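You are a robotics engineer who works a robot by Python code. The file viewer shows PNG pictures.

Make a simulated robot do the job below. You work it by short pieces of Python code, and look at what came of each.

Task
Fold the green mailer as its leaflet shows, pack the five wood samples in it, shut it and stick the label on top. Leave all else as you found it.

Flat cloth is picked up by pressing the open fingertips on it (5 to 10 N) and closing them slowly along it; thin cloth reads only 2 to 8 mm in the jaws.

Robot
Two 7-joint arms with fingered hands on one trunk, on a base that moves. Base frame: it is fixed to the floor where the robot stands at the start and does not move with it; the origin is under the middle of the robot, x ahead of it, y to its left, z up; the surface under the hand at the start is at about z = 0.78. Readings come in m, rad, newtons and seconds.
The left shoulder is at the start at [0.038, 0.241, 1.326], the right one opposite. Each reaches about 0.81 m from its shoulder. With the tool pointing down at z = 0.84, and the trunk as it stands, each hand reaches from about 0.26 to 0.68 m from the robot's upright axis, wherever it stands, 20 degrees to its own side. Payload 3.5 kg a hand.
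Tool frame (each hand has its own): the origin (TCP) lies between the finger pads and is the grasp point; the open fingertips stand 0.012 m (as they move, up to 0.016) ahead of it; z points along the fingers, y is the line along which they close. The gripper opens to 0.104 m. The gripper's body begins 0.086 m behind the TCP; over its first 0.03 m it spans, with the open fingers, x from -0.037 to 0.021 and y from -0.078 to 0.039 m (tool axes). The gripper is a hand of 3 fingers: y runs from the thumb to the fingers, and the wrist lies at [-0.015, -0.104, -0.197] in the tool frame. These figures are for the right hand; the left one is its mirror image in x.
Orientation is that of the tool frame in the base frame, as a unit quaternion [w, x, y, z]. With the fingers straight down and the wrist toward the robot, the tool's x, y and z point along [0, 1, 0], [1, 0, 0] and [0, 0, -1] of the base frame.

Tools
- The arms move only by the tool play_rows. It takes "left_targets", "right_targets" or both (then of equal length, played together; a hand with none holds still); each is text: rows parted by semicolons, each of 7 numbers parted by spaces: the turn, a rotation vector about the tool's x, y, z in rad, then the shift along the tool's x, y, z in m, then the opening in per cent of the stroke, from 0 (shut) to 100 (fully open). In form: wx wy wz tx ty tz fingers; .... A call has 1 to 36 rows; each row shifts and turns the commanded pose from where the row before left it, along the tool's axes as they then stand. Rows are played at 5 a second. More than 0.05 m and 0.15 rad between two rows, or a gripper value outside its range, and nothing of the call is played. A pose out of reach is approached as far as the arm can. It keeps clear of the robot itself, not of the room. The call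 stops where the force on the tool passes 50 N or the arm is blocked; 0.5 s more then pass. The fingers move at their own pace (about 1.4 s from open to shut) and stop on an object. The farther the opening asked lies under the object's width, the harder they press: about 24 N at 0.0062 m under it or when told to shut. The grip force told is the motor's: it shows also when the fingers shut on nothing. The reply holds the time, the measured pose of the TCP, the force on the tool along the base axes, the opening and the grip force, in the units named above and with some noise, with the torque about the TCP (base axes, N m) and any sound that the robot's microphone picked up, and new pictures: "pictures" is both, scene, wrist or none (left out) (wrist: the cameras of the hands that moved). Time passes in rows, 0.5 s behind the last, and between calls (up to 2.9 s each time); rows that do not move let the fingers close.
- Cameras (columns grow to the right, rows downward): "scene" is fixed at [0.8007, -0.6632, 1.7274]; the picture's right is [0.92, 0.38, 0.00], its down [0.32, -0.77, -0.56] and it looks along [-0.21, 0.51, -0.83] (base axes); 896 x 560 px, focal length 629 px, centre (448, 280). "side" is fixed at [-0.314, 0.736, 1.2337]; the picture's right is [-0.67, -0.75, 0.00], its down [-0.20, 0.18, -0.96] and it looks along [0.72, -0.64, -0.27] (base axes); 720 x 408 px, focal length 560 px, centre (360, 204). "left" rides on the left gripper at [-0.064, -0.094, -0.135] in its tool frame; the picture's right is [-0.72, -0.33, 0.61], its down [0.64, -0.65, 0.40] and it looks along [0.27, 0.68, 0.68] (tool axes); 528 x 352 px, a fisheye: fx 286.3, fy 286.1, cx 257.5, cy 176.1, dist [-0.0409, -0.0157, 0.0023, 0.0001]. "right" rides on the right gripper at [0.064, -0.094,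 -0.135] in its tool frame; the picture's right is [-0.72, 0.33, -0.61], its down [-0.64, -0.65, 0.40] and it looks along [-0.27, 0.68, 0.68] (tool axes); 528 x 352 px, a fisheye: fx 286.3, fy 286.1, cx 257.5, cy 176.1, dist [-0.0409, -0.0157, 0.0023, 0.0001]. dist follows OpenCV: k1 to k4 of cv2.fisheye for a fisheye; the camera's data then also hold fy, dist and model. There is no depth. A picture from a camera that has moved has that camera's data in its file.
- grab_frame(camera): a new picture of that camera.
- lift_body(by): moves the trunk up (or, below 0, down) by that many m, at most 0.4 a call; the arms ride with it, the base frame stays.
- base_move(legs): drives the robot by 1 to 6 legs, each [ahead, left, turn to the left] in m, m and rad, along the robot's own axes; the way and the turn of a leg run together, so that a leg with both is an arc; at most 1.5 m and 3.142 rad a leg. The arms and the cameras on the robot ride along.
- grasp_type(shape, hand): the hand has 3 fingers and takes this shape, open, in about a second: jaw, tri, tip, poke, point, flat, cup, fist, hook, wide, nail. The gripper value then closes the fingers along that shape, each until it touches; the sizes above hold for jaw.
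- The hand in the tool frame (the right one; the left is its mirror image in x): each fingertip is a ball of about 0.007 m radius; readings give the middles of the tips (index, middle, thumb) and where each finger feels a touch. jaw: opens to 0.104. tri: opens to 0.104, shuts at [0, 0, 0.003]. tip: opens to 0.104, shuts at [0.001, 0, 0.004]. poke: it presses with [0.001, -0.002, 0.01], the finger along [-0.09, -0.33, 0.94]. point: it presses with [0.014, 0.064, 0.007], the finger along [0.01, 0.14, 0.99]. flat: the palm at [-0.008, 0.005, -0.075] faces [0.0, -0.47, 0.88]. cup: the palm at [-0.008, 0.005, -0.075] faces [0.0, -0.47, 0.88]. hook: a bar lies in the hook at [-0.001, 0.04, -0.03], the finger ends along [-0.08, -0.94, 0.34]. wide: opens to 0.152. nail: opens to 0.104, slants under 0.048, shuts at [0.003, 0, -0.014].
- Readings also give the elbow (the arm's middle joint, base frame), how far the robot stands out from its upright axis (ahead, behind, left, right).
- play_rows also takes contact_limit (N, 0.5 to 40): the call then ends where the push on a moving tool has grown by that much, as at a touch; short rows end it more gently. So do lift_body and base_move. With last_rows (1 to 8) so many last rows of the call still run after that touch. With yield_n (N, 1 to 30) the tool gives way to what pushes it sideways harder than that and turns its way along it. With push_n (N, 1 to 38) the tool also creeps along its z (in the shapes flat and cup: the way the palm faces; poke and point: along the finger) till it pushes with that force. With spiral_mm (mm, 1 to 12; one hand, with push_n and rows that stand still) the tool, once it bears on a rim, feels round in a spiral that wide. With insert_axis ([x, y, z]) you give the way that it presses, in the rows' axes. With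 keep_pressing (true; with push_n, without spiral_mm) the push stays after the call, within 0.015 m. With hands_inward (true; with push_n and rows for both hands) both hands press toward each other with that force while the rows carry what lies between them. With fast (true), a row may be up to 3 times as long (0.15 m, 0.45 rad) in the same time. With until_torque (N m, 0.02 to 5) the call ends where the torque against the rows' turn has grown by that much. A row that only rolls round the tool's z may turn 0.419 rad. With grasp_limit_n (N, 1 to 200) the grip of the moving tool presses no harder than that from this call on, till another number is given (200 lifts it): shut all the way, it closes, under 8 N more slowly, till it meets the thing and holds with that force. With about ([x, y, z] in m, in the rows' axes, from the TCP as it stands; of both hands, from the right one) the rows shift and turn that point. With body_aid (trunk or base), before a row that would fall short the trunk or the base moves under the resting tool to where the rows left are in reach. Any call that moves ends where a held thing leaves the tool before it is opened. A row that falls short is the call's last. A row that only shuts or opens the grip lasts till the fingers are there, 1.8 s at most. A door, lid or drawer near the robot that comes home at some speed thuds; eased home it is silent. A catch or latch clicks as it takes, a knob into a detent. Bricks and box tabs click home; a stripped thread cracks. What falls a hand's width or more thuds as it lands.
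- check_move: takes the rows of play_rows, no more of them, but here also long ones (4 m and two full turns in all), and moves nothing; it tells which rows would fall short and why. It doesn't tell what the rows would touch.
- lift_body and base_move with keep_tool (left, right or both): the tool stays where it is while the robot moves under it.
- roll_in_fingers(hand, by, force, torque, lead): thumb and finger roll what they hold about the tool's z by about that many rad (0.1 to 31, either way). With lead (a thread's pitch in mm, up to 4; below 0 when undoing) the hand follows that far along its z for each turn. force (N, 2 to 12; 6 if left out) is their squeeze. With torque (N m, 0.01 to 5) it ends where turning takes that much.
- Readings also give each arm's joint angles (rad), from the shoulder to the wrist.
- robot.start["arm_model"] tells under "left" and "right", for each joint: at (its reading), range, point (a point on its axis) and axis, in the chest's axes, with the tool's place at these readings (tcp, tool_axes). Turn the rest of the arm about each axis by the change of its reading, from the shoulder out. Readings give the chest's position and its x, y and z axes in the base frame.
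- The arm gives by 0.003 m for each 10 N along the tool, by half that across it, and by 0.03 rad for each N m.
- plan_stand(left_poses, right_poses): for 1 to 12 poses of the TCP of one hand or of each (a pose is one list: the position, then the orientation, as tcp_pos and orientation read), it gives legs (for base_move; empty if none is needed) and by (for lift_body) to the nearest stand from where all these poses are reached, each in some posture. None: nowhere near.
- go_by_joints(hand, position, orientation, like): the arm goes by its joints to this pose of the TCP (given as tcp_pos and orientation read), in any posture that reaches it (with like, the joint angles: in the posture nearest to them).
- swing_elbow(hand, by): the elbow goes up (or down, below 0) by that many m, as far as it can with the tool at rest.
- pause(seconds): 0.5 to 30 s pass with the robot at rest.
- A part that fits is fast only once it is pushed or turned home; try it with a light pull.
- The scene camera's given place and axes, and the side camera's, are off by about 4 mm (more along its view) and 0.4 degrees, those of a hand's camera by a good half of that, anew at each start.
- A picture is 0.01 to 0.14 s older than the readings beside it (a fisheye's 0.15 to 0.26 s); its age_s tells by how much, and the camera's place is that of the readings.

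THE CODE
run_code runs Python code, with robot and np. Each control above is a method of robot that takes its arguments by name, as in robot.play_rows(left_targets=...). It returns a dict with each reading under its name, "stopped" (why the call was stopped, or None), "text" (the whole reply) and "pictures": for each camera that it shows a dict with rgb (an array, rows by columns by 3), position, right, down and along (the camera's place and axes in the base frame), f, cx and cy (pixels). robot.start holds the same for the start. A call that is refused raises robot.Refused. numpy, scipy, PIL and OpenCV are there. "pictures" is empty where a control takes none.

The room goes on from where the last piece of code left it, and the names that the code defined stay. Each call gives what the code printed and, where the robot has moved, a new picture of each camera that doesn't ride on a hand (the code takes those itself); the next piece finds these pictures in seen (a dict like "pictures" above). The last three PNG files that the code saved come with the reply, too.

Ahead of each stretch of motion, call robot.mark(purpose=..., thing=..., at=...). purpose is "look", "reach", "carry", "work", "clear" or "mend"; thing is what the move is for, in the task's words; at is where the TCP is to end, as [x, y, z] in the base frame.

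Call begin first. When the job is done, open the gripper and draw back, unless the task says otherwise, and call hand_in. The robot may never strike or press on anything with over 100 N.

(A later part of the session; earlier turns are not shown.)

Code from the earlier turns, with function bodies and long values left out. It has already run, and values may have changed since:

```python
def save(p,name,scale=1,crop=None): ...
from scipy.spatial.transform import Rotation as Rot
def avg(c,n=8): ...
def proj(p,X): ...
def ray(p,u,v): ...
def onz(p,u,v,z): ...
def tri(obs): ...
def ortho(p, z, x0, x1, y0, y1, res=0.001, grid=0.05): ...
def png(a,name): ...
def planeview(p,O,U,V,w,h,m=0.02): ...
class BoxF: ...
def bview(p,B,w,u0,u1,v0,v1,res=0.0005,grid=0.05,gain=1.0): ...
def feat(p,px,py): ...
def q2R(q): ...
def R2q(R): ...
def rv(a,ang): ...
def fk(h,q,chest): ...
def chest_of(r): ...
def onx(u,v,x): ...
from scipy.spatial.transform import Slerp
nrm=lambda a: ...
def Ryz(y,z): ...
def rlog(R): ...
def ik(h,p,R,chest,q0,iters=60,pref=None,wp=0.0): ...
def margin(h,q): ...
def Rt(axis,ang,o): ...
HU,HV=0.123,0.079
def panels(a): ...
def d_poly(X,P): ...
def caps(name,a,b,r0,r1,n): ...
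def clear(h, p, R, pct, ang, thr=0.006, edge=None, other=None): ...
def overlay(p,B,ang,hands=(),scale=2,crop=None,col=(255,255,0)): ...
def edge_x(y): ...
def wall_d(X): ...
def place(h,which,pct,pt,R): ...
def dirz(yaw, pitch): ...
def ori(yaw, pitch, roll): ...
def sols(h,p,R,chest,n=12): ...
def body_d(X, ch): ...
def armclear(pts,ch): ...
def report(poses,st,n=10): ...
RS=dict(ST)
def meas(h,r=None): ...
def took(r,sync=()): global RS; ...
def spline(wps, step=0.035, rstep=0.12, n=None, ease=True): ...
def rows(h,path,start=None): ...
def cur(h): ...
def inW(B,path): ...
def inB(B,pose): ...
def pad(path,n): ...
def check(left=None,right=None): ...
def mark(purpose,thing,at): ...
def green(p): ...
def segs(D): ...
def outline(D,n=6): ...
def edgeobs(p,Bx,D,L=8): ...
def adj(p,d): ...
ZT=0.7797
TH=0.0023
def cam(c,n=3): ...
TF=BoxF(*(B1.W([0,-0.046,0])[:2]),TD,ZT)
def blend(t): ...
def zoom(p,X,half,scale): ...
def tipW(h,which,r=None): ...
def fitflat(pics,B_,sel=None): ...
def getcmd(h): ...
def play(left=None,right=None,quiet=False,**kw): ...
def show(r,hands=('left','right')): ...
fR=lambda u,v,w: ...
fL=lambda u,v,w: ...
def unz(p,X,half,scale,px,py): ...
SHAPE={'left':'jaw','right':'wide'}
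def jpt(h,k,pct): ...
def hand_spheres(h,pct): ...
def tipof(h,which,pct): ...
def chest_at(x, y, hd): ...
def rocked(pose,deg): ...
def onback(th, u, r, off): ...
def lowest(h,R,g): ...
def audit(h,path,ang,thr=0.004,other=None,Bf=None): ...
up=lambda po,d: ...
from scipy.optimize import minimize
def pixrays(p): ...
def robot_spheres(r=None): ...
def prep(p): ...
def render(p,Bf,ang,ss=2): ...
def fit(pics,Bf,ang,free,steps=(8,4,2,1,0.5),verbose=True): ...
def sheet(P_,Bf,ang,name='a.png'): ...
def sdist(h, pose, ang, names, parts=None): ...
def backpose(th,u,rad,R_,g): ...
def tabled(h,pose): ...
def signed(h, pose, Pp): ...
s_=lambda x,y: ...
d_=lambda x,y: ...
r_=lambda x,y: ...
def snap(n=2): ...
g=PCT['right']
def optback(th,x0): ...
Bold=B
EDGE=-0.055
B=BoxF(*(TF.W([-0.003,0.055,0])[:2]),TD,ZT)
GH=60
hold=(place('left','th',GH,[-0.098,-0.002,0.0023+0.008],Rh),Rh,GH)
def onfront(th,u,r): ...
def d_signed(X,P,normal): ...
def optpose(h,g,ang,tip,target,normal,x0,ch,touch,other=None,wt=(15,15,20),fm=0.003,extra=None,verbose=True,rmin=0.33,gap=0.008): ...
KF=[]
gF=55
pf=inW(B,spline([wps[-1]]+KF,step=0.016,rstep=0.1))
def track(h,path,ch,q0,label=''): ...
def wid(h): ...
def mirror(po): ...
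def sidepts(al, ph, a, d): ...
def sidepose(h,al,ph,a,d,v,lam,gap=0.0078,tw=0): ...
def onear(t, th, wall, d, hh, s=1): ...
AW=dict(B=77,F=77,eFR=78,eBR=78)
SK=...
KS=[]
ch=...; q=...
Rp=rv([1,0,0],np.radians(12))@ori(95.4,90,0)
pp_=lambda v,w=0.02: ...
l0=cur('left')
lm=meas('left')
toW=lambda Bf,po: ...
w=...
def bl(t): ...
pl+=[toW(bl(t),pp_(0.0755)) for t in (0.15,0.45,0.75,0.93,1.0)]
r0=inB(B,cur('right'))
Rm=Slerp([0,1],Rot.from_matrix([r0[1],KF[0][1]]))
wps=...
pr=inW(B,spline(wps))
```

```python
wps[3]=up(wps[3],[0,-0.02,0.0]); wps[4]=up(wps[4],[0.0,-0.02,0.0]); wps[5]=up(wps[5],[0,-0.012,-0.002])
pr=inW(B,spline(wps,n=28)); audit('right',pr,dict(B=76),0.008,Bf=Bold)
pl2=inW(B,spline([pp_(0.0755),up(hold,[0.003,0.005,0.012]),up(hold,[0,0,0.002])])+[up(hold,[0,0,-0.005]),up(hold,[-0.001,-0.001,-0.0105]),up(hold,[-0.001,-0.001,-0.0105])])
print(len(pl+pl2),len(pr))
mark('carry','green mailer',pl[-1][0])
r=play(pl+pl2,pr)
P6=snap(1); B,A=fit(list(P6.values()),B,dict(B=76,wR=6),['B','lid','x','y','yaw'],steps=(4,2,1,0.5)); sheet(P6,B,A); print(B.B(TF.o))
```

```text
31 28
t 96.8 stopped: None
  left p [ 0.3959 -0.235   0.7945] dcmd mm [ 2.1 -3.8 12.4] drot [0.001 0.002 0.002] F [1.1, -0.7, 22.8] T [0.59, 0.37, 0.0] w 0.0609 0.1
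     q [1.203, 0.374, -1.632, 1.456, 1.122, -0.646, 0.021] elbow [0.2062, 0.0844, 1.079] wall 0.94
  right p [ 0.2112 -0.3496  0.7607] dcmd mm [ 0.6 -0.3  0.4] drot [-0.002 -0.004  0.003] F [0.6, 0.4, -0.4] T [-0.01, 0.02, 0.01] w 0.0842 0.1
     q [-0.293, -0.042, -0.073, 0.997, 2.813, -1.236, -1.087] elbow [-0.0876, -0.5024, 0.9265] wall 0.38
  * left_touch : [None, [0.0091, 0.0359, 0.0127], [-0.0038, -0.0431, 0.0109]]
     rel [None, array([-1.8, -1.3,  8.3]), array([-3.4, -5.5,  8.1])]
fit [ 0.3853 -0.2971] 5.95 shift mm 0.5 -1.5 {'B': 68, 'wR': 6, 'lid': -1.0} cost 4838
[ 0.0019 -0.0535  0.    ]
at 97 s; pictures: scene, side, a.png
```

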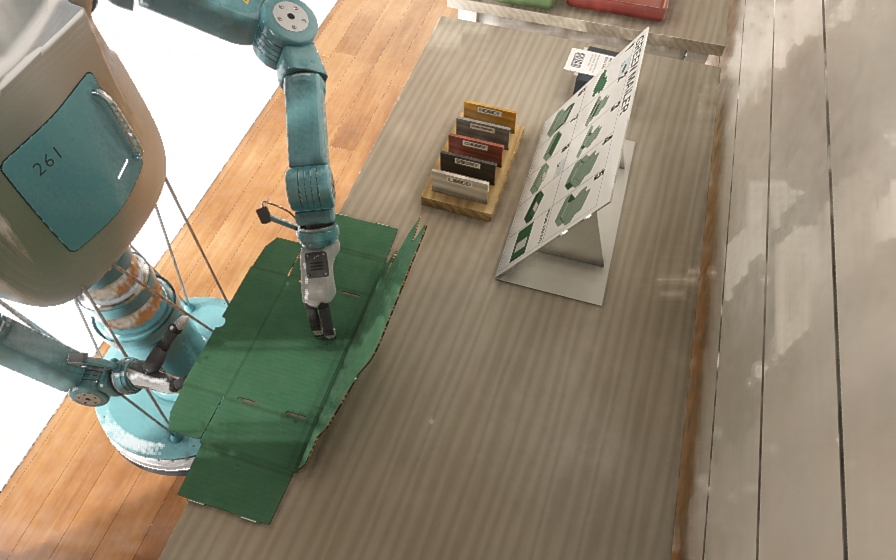

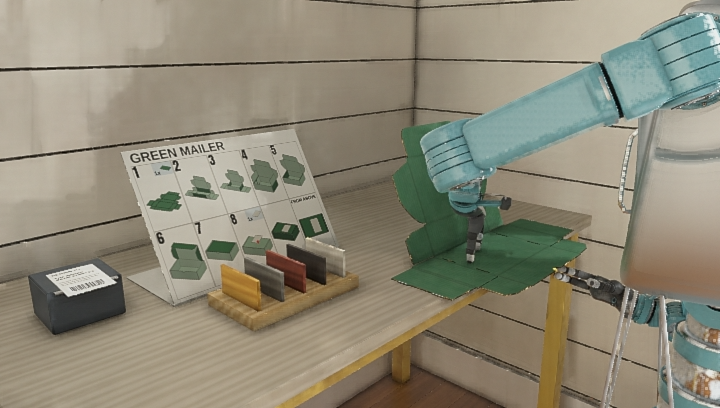

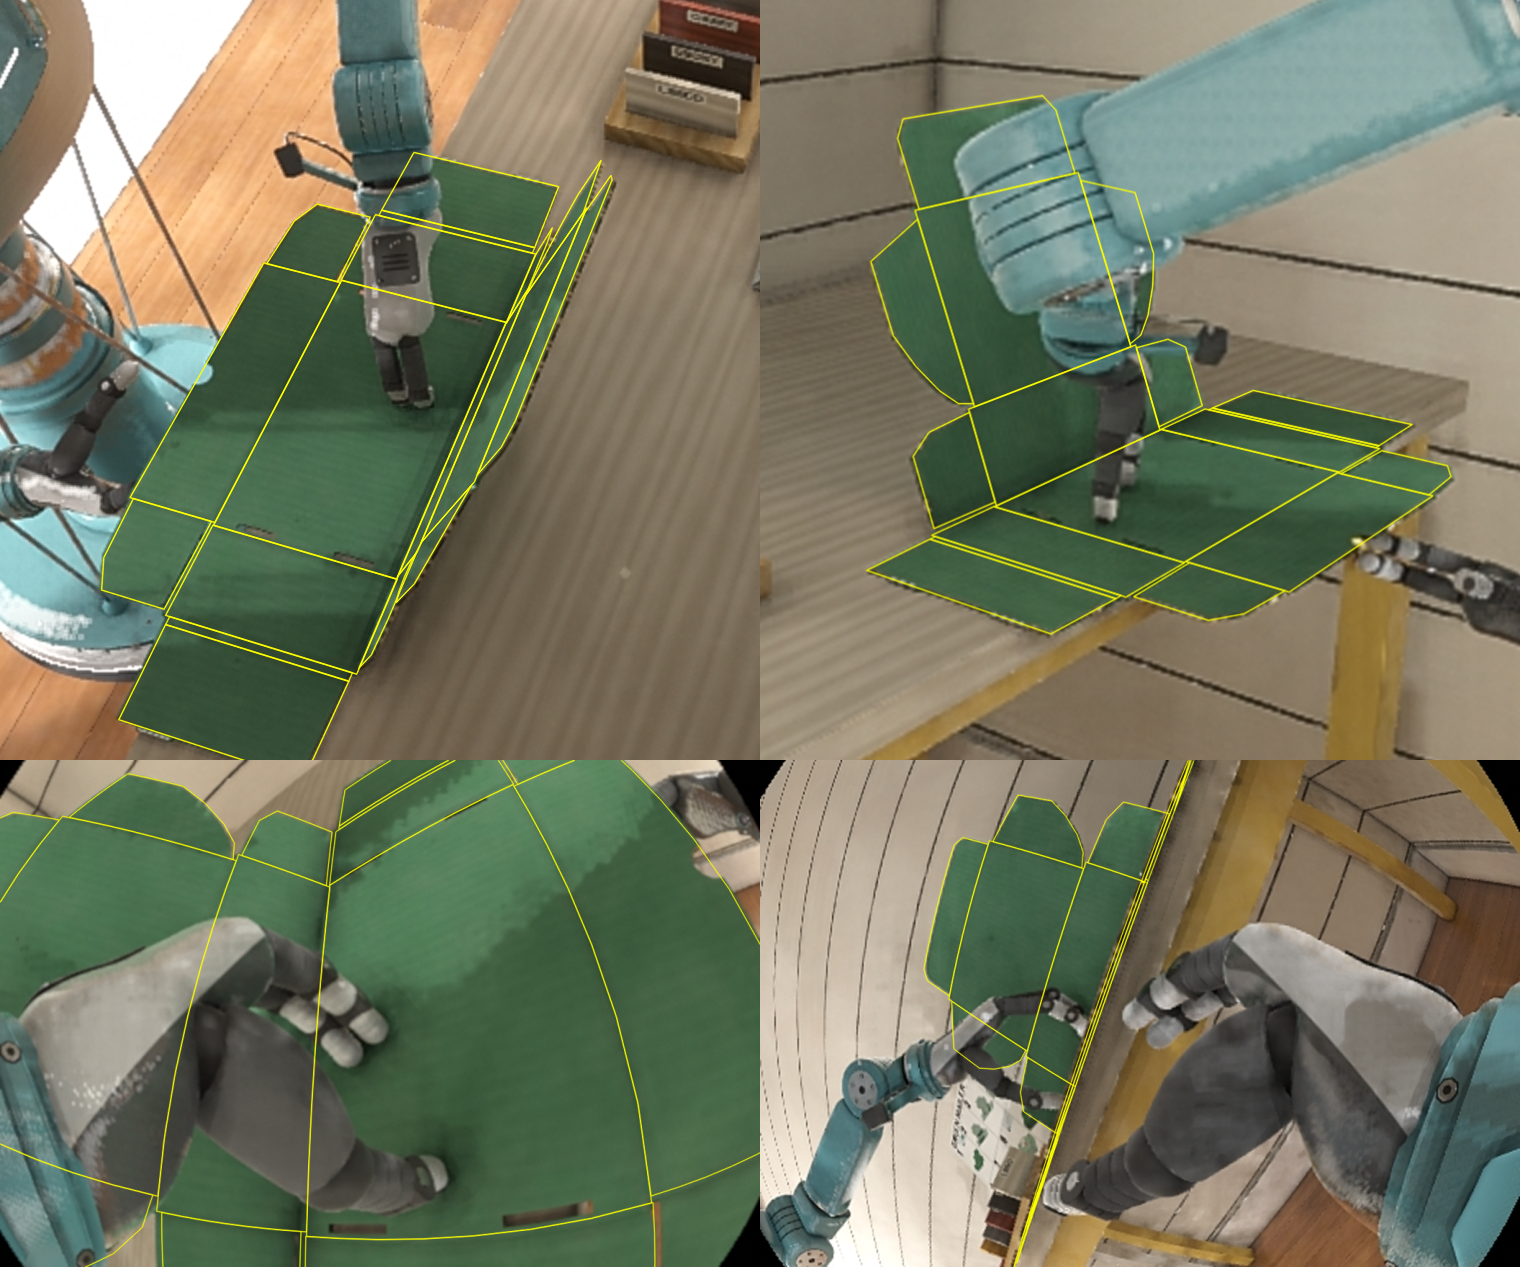

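```python
EDGE=-0.0535; ch=chest_of(RS); hl=inB(B,(*meas('left'),GH)); KF=[]
for th,x0 in [(0,(-59,-22,98)),(30,(-57,-8,99)),(60,(-56,2,102)),(90,(-55,15,104)),(110,(-50,28,106)),(126,(-44,42,110))]:
    po,x=optpose('right',gF,dict(B=68,F=th),'fing',*onfront(th,0.06,0.057),x0,ch,['F'],other=hl,wt=(6,6,8)); KF.append(po)
pf=inW(B,spline([inB(B,cur('right'))]+KF,step=0.016,rstep=0.11)); print(len(pf))
check(right=pf)
```

```text
[-59. -24.  97.] 0.1 ['idx3-F 1'] reach 0.53
[-57.  -8.  99.] 0.0 ['idx3-F 0'] reach 0.44
[-62.  -1. 105.] 0.7 ['idx3-F 0'] reach 0.37
[-63.  11. 101.] 1.2 ['idx3-F 0'] reach 0.34
[-64.  21.  98.] 4.3 ['mid3-F 0'] reach 0.32
[-40.  51. 121.] 2.6 ['idx3-F 0'] reach 0.32
22
every row is in reach
right fingertips at the last pose, as now bent (base frame): [[0.345, -0.362, 0.837], [0.331, -0.364, 0.828], [0.307, -0.275, 0.867]]
at 97 s; pictures: scene, side
```

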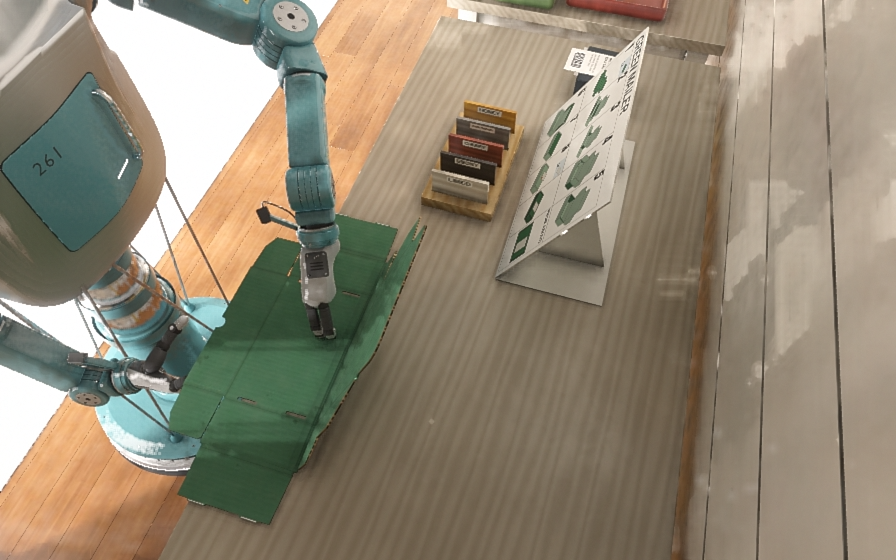

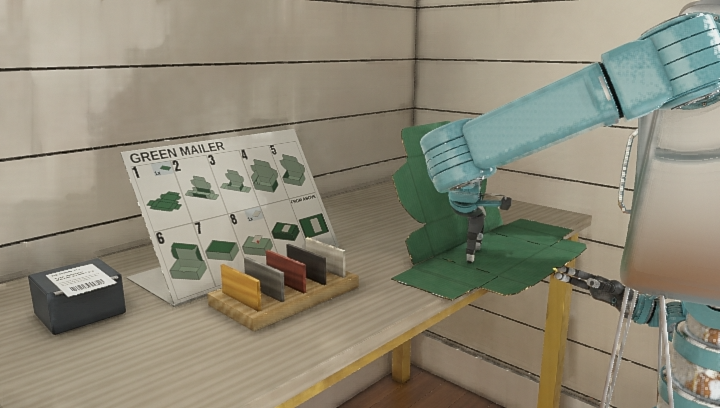

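```python
def implied(h,pose,key,names,ang,hi=140,lo=-6,parts=None):
    N,C,r=hand_spheres(h,pose[2]); X=pose[0]+C@pose[1].T
    for th in np.arange(hi,lo,-1.0):
        Pn=panels(dict(ang,**{key:th}))
        for n in names:
            d=d_poly(X,Pn[n])-r-TH/2
            if d.min()<0: return int(th),N[d.argmin()],n
    return None
for i,po in enumerate(pf): print(i,implied('right',inB(B,po),'F',['F','eFR'],dict(B=68)),end='; ')
```

```text
0 (-5, 'idx3', 'F'); 1 (3, 'idx3', 'F'); 2 (10, 'idx3', 'F'); 3 (18, 'idx3', 'F'); 4 (27, 'idx3', 'F'); 5 (36, 'idx3', 'F'); 6 (49, 'idx3', 'F'); 7 (60, 'idx3', 'F'); 8 (75, 'idx3', 'F'); 9 (90, 'idx3', 'F'); 10 (103, 'mid3', 'F'); 11 (112, 'mid3', 'F'); 12 (118, 'mid3', 'F'); 13 (123, 'mid3', 'F'); 14 (127, 'mid3', 'F'); 15 (129, 'mid3', 'F'); 16 (129, 'mid3', 'F'); 17 (129, 'idx3', 'F'); 18 (129, 'idx3', 'F'); 19 (128, 'idx3', 'F'); 20 (127, 'idx3', 'F'); 21 (125, 'idx3', 'F');
at 97 s; pictures: none, as the robot has not moved
```

```python
mark('work','green mailer',pf[13][0])
r=play(right=pf[:14]+[pf[13]]*3)
P6=snap(1); B,A=fit(list(P6.values()),B,dict(B=68,wR=6,F=124),['F','B','x','y','yaw','eFR'],steps=(4,2,1,0.5)); sheet(P6,B,A); print(B.B(TF.o))
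```

```text
t 100.7 stopped: None
  left p [ 0.3957 -0.2346  0.7946] dcmd mm [ 1.9 -3.4 12.5] drot [ 0.001 -0.     0.002] F [1.1, -0.2, 20.1] T [0.44, 0.33, 0.01] w 0.0579 0.4
     q [1.204, 0.374, -1.632, 1.456, 1.122, -0.648, 0.021] elbow [0.2062, 0.0844, 1.079] wall 0.94
  right p [ 0.2975 -0.3426  0.8504] dcmd mm [-0.6  0.6  3.3] drot [ 0.004 -0.007  0.001] F [-2.6, 0.1, 2.0] T [-0.01, -0.09, -0.02] w 0.0838 0.0
     q [-0.237, 0.559, -0.62, 2.281, 2.677, 0.836, -0.881] elbow [-0.0478, -0.661, 0.9599] wall 0.22
  * left_mean force : [1.1, 0.01, 20.89]
  * left_touch : [None, [0.009, 0.0343, 0.0128], [-0.003, -0.0397, 0.0114]]
     rel [None, array([-2.2, -1.9,  8. ]), array([-3.9, -3.7,  8. ])]
  * right_mean force : [-2.56, 0.83, 1.95]
  * right_touch : [[0.0082, 0.0536, 0.0107], None, None]
     rel [array([2.4, 3.7, 8.6]), None, None]
fit [ 0.3894 -0.2982] 7.75 shift mm 1.5 4.0 {'B': 67, 'wR': 6, 'F': 128, 'eFR': 0} cost 4456
[-0.0014 -0.0575  0.    ]
at 101 s; pictures: scene, side, a.png
```

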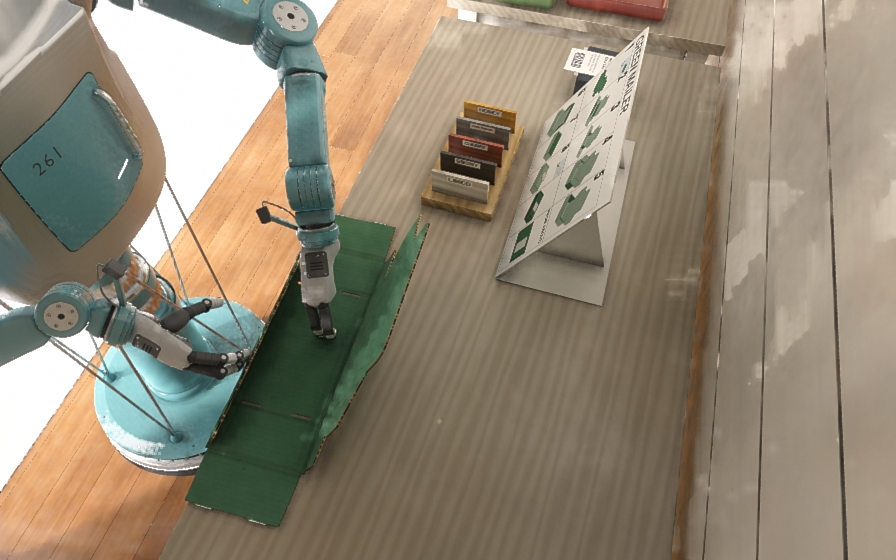

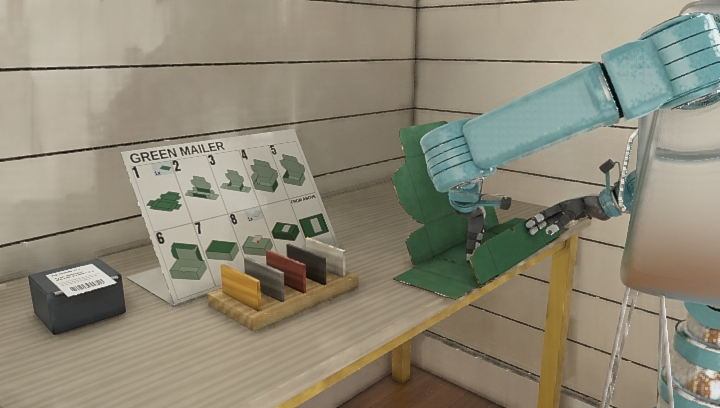

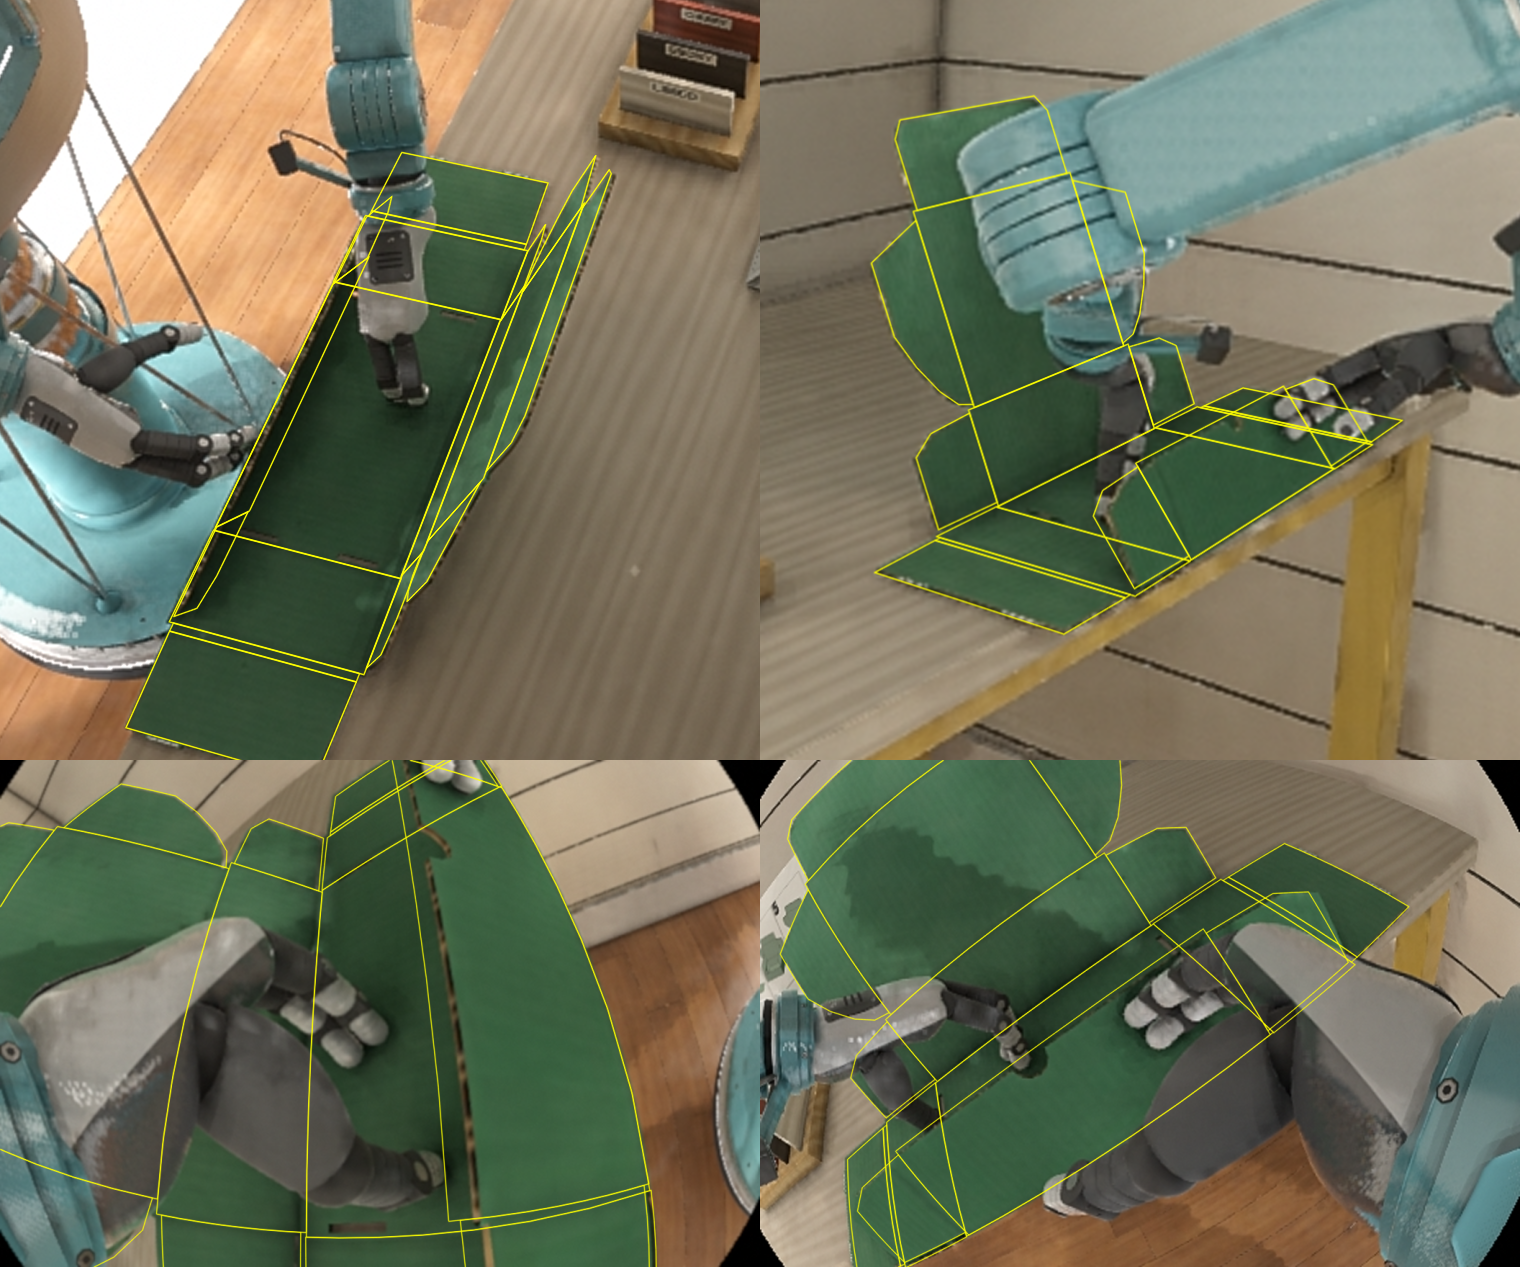

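```python
EDGE=-0.063; hl=inB(B,(*meas('left'),GH)); r0=inB(B,cur('right'))
M=Rt([-1,0,0],6,[0,-HV,0.001]); M2=Rt([-1,0,0],11.5,[0,-HV,0.001])
rot=lambda M,po:(M[:3,:3]@po[0]+M[:3,3],M[:3,:3]@po[1],po[2])
pf=inW(B,[rot(M,r0),rot(M2,r0)]); print([implied('right',inB(B,po),'F',['F','eFR'],dict(B=68)) for po in [cur('right')]+pf], clear('left',*hl,dict(F=132),0.01))
check(right=pf)
mark('work','green mailer',pf[-1][0])
r=play(right=pf+[pf[-1]]*3)
P6=snap(1); B,A=fit(list(P6.values()),B,dict(B=67,wR=6,F=131),['x','y','yaw'],steps=(2,1,0.5)); sheet(P6,B,A); print(B.B(TF.o))
```

```text
[(117, 'mid3', 'F'), (123, 'mid3', 'F'), (128, 'mid3', 'F')] ['mid3-floor 2', 'th1-F 9', 'mid3-table 4']
right hand would fall short: row 2 (row 2: joint 5 at its end (1 is at the shoulder); short by 0.005 m and 0.07 rad; another posture of the arm reaches the last pose; with body_aid the robot looks for a place from which the rows are in reach)
right fingertips at the last pose, as now bent (base frame): [[0.353, -0.366, 0.834], [0.342, -0.37, 0.821], [0.276, -0.31, 0.867]]
t 101.7 stopped: None
  left p [ 0.3959 -0.2348  0.7944] dcmd mm [ 2.1 -3.6 12.3] drot [-0.001 -0.001  0.002] F [1.0, 0.0, 20.6] T [0.35, 0.18, -0.03] w 0.0575 0.4
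     q [1.203, 0.375, -1.63, 1.457, 1.121, -0.644, 0.023] elbow [0.206, 0.083, 1.0759] wall 0.94
  right p [ 0.3058 -0.3404  0.8499] dcmd mm [-5.8  1.   0.6] drot [ 0.009 -0.079  0.001] F [-2.6, -0.2, 1.1] T [-0.03, -0.06, -0.03] w 0.0852 0.1
     q [0.087, 0.745, -0.892, 2.316, 2.85, 1.091, -0.686] elbow [0.0361, -0.6918, 0.9769] wall 0.18
  * left_touch : [None, [0.0088, 0.0348, 0.0128], [-0.0034, -0.0411, 0.0109]]
     rel [None, array([-2.4, -1.4,  8. ]), array([-4.3, -5.1,  7.5])]
  * right_touch : [[0.0099, 0.0531, 0.0111], None, None]
     rel [array([3.6, 5.5, 7.7]), None, None]
  * right hand out of reach, approached as far as the arm can : row 2 (row 2: joint 5 at its end (1 is at the shoulder); short by 0.005 m and 0.07 rad)
fit [ 0.3888 -0.2975] 7.75 shift mm -0.75 -0.5 {'B': 67, 'wR': 6, 'F': 131} cost 4110
[-0.0006 -0.057   0.    ]
at 102 s; pictures: scene, side, a.png
```

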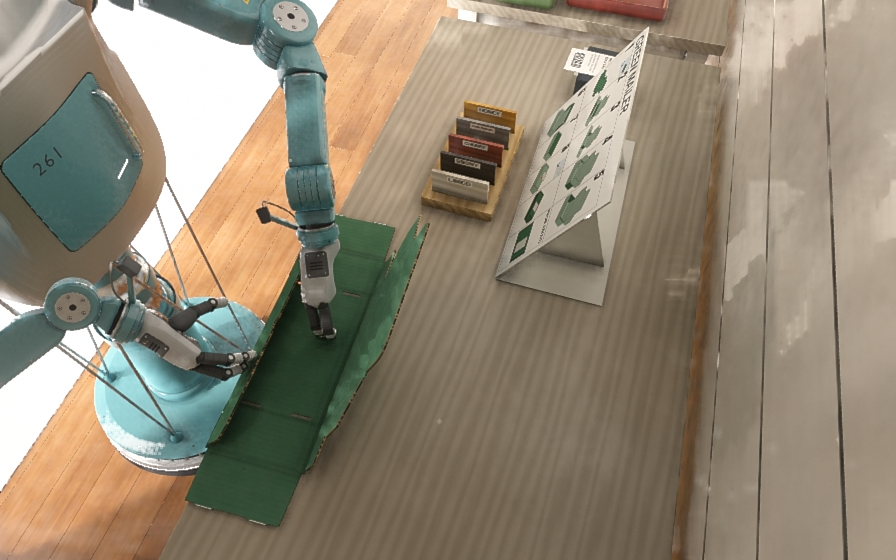

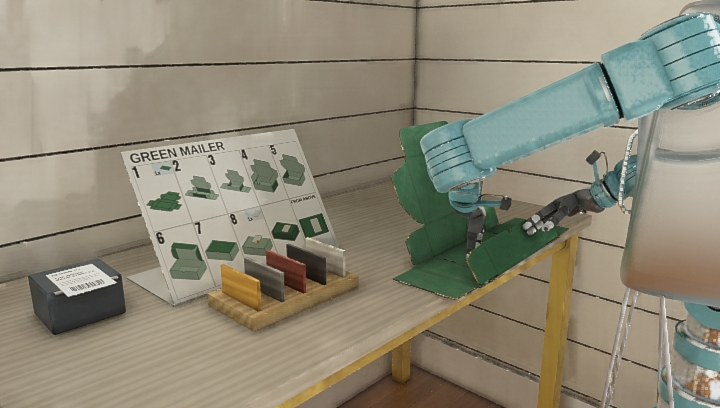

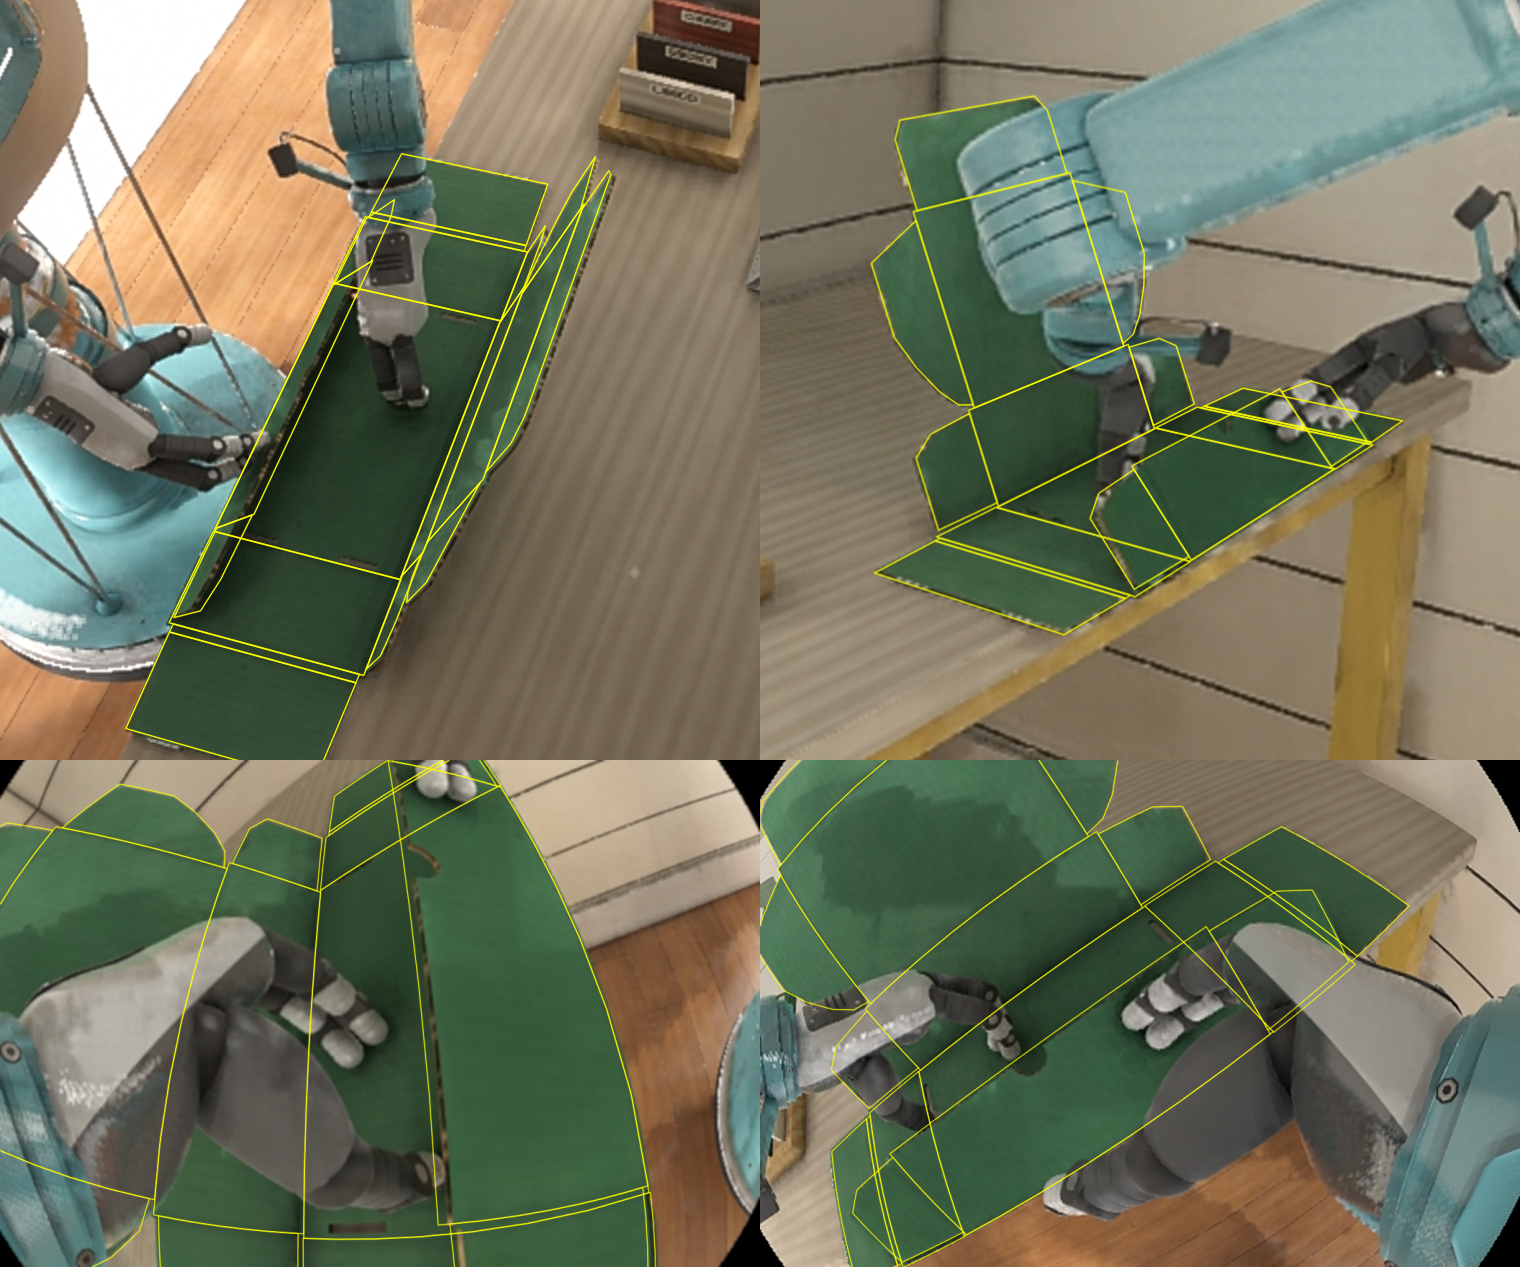

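```python
def manifold(h,p,R,ch,sign=-1):
    # all postures (one wrist branch) that reach the pose
    out=[]
    for q0 in ([0.4,0.4,-0.6,1.7,0.5,sign*1.0,0.5],[0.0,0.5,-0.2,1.7,2.0,sign*1.0,-1],[0.3,0.5,-0.5,1.7,-1.5,sign*1.0,1.5],[0.3,0.5,-0.5,1.7,0,sign*1.0,-2],[0.3,0.5,-0.5,1.7,0,sign*1.0,2.4]):
        q,e,pts=ik(h,p,R,ch,q0,60)
        if e<1e-3 and q[5]*sign>0: break
    else: return out
    out.append((q,pts))
    for sg in (1,-1):
        qq=q.copy(); last=None
        for i in range(22):
            pp,RR,pts,axs=fk(h,qq,ch); nv=np.linalg.svd(np.r_[np.cross(axs,pp-pts).T,axs.T])[2][-1]
            nv=nv*sg*np.sign(nv[2]+1e-9) if last is None else nv*np.sign(nv@last)
            q2,e,pts=ik(h,p,R,ch,qq+0.2*nv,15); last=nv
            if e>1e-3 or np.linalg.norm(q2-qq)<0.03: break
            qq=q2; out.append((qq,pts))
    return out
def pscore(h,q,pts,ch): return min(margin(h,q).min(),0.5)+0.5*min(abs(q[5]),0.5)+4*min(armclear(pts,ch),0.08)+2*min(wall_d(pts[3]),0.22)+2*min(pts[3][2],0.92)
def best(h,po,ch,label='',signs=(-1,)):
    p,R,_=toW(B,po); res_=None
    for sg in signs:
        m=manifold(h,p,R,ch,sg)
        if not m: print(label,sg,'none'); continue
        q,pts=max(m,key=lambda t:pscore(h,*t,ch)); res_=q if res_ is None else res_
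        print(label,sg,q.round(2),'margin %.2f body %.2f wall %.2f'%(margin(h,q).min(),armclear(pts,ch),wall_d(pts[3])),'elbow',pts[3].round(2))
    return res_
ch=chest_at(-0.14,-0.28,5.9); KE={}
for t,th,wall,x0 in [(-1,0,78,(-62,25,110)),(-1,45,76,(-64,30,112)),(-1,90,70,(-68,38,118)),(-1,128,64,(-72,44,122)),(1,0,76,(-80,25,120)),(1,45,74,(-76,32,122)),(1,90,68,(-72,38,124)),(1,128,62,(-68,42,126))]:
    ang=dict(F=wall,B=67,eFR=th) if t<0 else dict(F=70,B=wall,eFR=72,eBR=th)
    KE[t,th],x=optpose('right',gF,dict(ang,wR=6),'fing',*onear(t,th,wall,0.052,0.04),x0,ch,['eFR' if t<0 else 'eBR'],other=hl,wt=(10,10,12))
KS=[sidepose('right',*k) for k in SK]
for stand in [(-0.083,-0.272,5.9),(-0.14,-0.28,5.9)]:
    ch=chest_at(*stand); print(stand)
    for k in [(-1,0),(-1,128),(1,0),(1,128)]: best('right',KE[k],ch,str(k))
    for i in [0,2,3,5,8]: best('right',KS[i],ch,str(SK[i][:2]))
```

```text
[-62.  25. 110.] 0.0 ['idx3-eFR 0'] reach 0.33
[-64.  30. 112.] 0.0 ['idx3-eFR 0'] reach 0.34
[-69.  37. 118.] 0.0 ['idx3-eFR 0'] reach 0.33
[-74.  44. 124.] 0.2 ['mid3-eFR 0'] reach 0.32
[-88.  25. 133.] 0.9 ['mid3-eBR 0'] reach 0.52
[-76.  32. 122.] 0.0 ['mid3-eBR 0'] reach 0.44
[-72.  38. 124.] 0.0 ['idx3-eBR 0'] reach 0.40
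[-68.  42. 126.] 0.0 ['idx3-eBR 0'] reach 0.41
(-0.083, -0.272, 5.9)
(-1, 0) -1 [-0.62  0.28  0.19  2.22  0.9  -0.59  0.88] margin 0.29 body 0.12 wall 0.28 elbow [-0.16 -0.61  0.98]
(-1, 128) -1 [-0.07  0.5  -0.34  2.37  0.26 -1.33  1.68] margin 0.15 body 0.08 wall 0.23 elbow [-0.   -0.64  0.95]
(1, 0) -1 [ 0.42  0.49 -0.1   1.45  1.11 -1.21  1.  ] margin 0.80 body 0.18 wall 0.23 elbow [ 0.13 -0.63  0.97]
(1, 128) -1 [ 0.39  0.55 -0.57  2.02  0.36 -1.3   1.93] margin 0.49 body 0.14 wall 0.23 elbow [ 0.11 -0.64  0.97]
(0, 0) -1 [ 0.07  0.16 -0.65  0.9  -1.87 -1.5  -2.08] margin 0.51 body 0.06 wall 0.34 elbow [ 0.02 -0.54  0.91]
(55, 0) -1 [ 0.24 -0.14  0.73  0.72  2.51 -1.71 -1.99] margin 0.26 body 0.01 wall 0.39 elbow [ 0.06 -0.48  0.92]
(85, 5) -1 [ 0.14  0.08  0.31  1.02  2.47 -1.53 -2.24] margin 0.39 body 0.07 wall 0.34 elbow [ 0.04 -0.53  0.92]
(89, 90) -1 [ 0.11  0.46 -0.04  1.61  1.87 -1.08 -1.95] margin 0.86 body 0.16 wall 0.24 elbow [ 0.04 -0.63  0.95]
(90, 178) -1 [ 0.26  0.51 -0.28  1.89  0.96 -1.21 -1.41] margin 0.62 body 0.16 wall 0.23 elbow [ 0.08 -0.64  0.96]
(-0.14, -0.28, 5.9)
(-1, 0) -1 [-0.41  0.32  0.12  2.13  0.79 -0.66  1.03] margin 0.39 body 0.12 wall 0.27 elbow [-0.16 -0.62  0.96]
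(-1, 128) -1 [ 0.13  0.46 -0.36  2.19  0.32 -1.34  1.64] margin 0.32 body 0.11 wall 0.24 elbow [-0.01 -0.64  0.94]
(1, 0) -1 [ 0.65  0.42 -0.16  1.14  1.1  -1.19  0.89] margin 0.82 body 0.17 wall 0.25 elbow [ 0.12 -0.61  0.99]
(1, 128) -1 [ 0.41  0.21 -0.29  1.79  0.26 -1.36  1.55] margin 0.61 body 0.10 wall 0.31 elbow [ 0.07 -0.56  0.94]
(0, 0) -1 [ 0.33 -0.37  0.98  0.67  2.72 -1.25 -1.55] margin 0.03 body -0.05 wall 0.45 elbow [ 0.01 -0.42  0.94]
(55, 0) -1 none
(85, 5) -1 [ 0.37  0.11  0.29  0.73  2.44 -1.57 -2.3 ] margin 0.43 body 0.08 wall 0.33 elbow [ 0.05 -0.54  0.93]
(89, 90) -1 [ 0.32  0.42 -0.1   1.38  1.85 -1.11 -1.98] margin 0.82 body 0.15 wall 0.25 elbow [ 0.04 -0.62  0.95]
(90, 178) -1 [ 0.46  0.48 -0.37  1.65  1.   -1.18 -1.46] margin 0.83 body 0.17 wall 0.24 elbow [ 0.08 -0.63  0.97]
at 102 s; pictures: none, as the robot has not moved
```

```python
ch=chest_of(RS); getcmd('right'); r0=inB(B,cur('right'))
KE={}
for t,th,wall,x0 in [(-1,0,76,(-76,14,106)),(-1,45,76,(-74,24,110)),(-1,90,70,(-74,34,116)),(-1,125,64,(-78,42,122)),(1,0,76,(-84,25,128)),(1,45,74,(-78,32,124)),(1,90,68,(-74,38,124)),(1,125,62,(-70,42,126))]:
    ang=dict(F=wall,B=67,eFR=th) if t<0 else dict(F=70,B=wall,eFR=72,eBR=th)
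    KE[t,th],x=optpose('right',gF,dict(ang,wR=6),'fing',*onear(t,th,wall,0.052,0.04),x0,ch,['eFR' if t<0 else 'eBR'],other=hl,wt=(10,10,12))
def fpose(th,u,x,gap=0.008):
    tg,n=onfront(th,u,0.057); R_=ori(*x); p=place('right','fing',gF,tg,R_); off=min((p+R_@tipof('right',k,gF)-tg)@n for k in ['idx','mid']); return (p+n*(gap-off),R_,gF)
rel=[r0,fpose(100,0.065,(-62,14,101)),fpose(72,0.08,(-68,-2,100),0.012),fpose(62,0.125,(-80,0,102),0.016),up(KE[-1,0],[0.004,-0.028,-0.006])]
pr=inW(B,spline(rel,step=0.022,rstep=0.11)); print(len(pr))
pe=inW(B,spline([rel[-1]]+[KE[-1,k] for k in (0,45,90,125)],step=0.016)); print(len(pe))
check(right=pr+pe)
for i,po in enumerate(pr): print(i,implied('right',inB(B,po),'F',['F','eFR'],dict(B=68),lo=50),end='; ')
print()
for i,po in enumerate(pe): print(i,implied('right',inB(B,po),'eFR',['eFR'],dict(F=72),hi=150),end='; ')
```

```text
[-74.  13. 105.] 0.0 ['idx3-eFR 0'] reach 0.38
[-74.  24. 110.] 0.0 ['idx3-eFR 0'] reach 0.34
[-78.  30. 113.] 0.3 ['idx3-eFR 0'] reach 0.32
[-86.  33. 116.] 1.3 ['mid3-eFR 0'] reach 0.31
[-88.  25. 133.] 0.2 ['mid3-eBR 0'] reach 0.47
[-78.  32. 124.] 0.0 ['mid3-eBR 0'] reach 0.40
[-74.  38. 124.] 0.0 ['idx3-eBR 0'] reach 0.36
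[-70.  42. 126.] 0.0 ['idx3-eBR 0'] reach 0.36
14
11
every row is in reach
right fingertips at the last pose, as now bent (base frame): [[0.351, -0.397, 0.845], [0.345, -0.406, 0.831], [0.259, -0.384, 0.877]]
0 (123, 'mid3', 'F'); 1 (119, 'mid3', 'F'); 2 (115, 'mid3', 'F'); 3 (108, 'mid3', 'F'); 4 (100, 'idx3', 'F'); 5 (89, 'idx3', 'F'); 6 (75, 'idx3', 'F'); 7 (65, 'idx3', 'F'); 8 (59, 'idx3', 'F'); 9 (55, 'idx3', 'F'); 10 (53, 'idx2', 'eFR'); 11 (51, 'idx2', 'eFR'); 12 None; 13 None; 
0 None; 1 None; 2 (7, 'idx3', 'eFR'); 3 (24, 'idx3', 'eFR'); 4 (40, 'idx3', 'eFR'); 5 (54, 'idx3', 'eFR'); 6 (72, 'idx3', 'eFR'); 7 (88, 'idx3', 'eFR'); 8 (102, 'idx3', 'eFR'); 9 (114, 'idx3', 'eFR'); 10 (128, 'mid3', 'eFR');
at 102 s; pictures: scene, side
```

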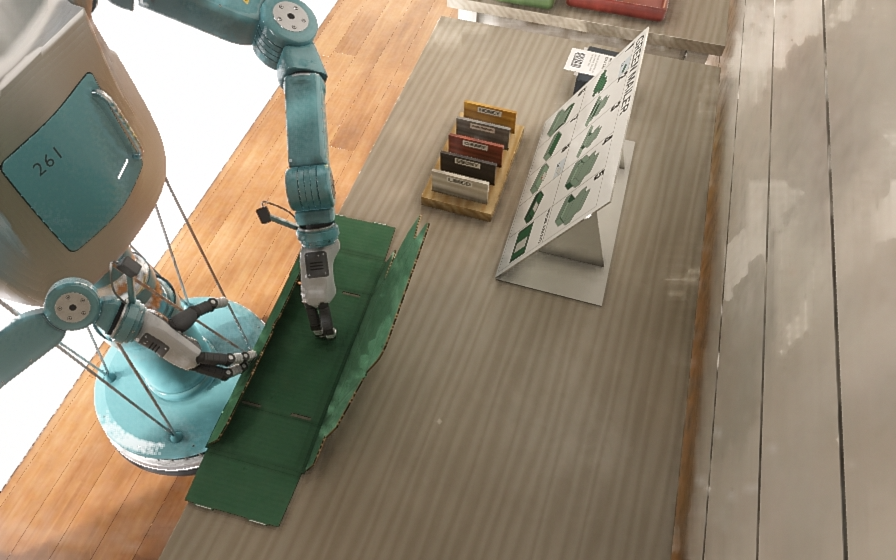

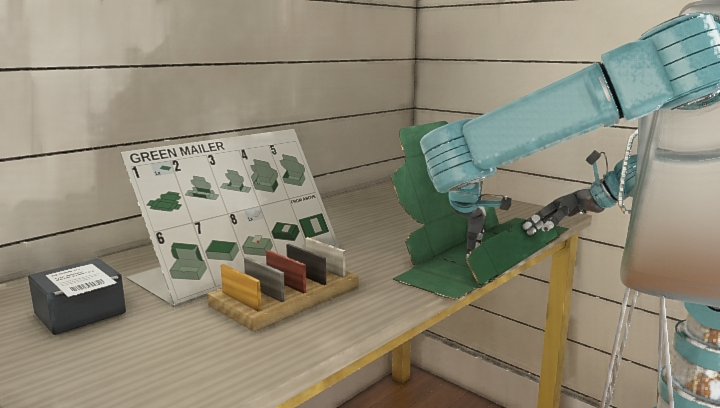

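```python
mark('reach','green mailer',pr[-1][0])
r=play(right=pr)
P6=snap(1); B,A=fit(list(P6.values()),B,dict(B=67,wR=6,F=70),['F','B','x','y','yaw'],steps=(4,2,1,0.5))
if r['right_joint angles'][5]<0 and not r['stopped']:
    pe=inW(B,spline([inB(B,cur('right'))]+[KE[-1,k] for k in (0,45,90,125)],step=0.016))[:-1]
    mark('work','green mailer',pe[-1][0])
    r=play(right=pe+[pe[-1]]*2)
    P6=snap(1); B,A=fit(list(P6.values()),B,dict(B=67,wR=6,F=66,eFR=115),['F','eFR','x','y','yaw'],steps=(4,2,1,0.5))
sheet(P6,B,A); print(B.B(TF.o))
```

```text
t 105.1 stopped: None
  left p [ 0.396  -0.2348  0.7943] dcmd mm [ 2.2 -3.6 12.2] drot [-0.001 -0.001  0.002] F [1.0, -1.1, 22.0] T [0.45, 0.22, -0.02] w 0.0576 1.2
     q [1.201, 0.375, -1.632, 1.456, 1.121, -0.642, 0.021] elbow [0.206, 0.083, 1.0759] wall 0.94
  right p [ 0.2397 -0.4825  0.8277] dcmd mm [-0.1  0.4  1.6] drot [-0.001 -0.003  0.   ] F [-0.1, -0.5, 0.5] T [-0.04, 0.01, -0.02] w 0.0854 0.0
     q [-0.246, 1.285, -0.846, 1.932, 1.079, 0.572, 1.264] elbow [0.0147, -0.7888, 1.1098] wall 0.09
  * left_touch : [None, [0.0089, 0.0355, 0.0112], [-0.0022, -0.0405, 0.0111]]
     rel [None, array([-2.3, -0.7,  6.4]), array([-2.6, -3.5,  8. ])]
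fit [ 0.3892 -0.2989] 7.75 shift mm 1.5 0.25 {'B': 67, 'wR': 6, 'F': 65.5} cost 5513
[-0.0021 -0.0573  0.    ]
at 105 s; pictures: scene, side, a.png
```

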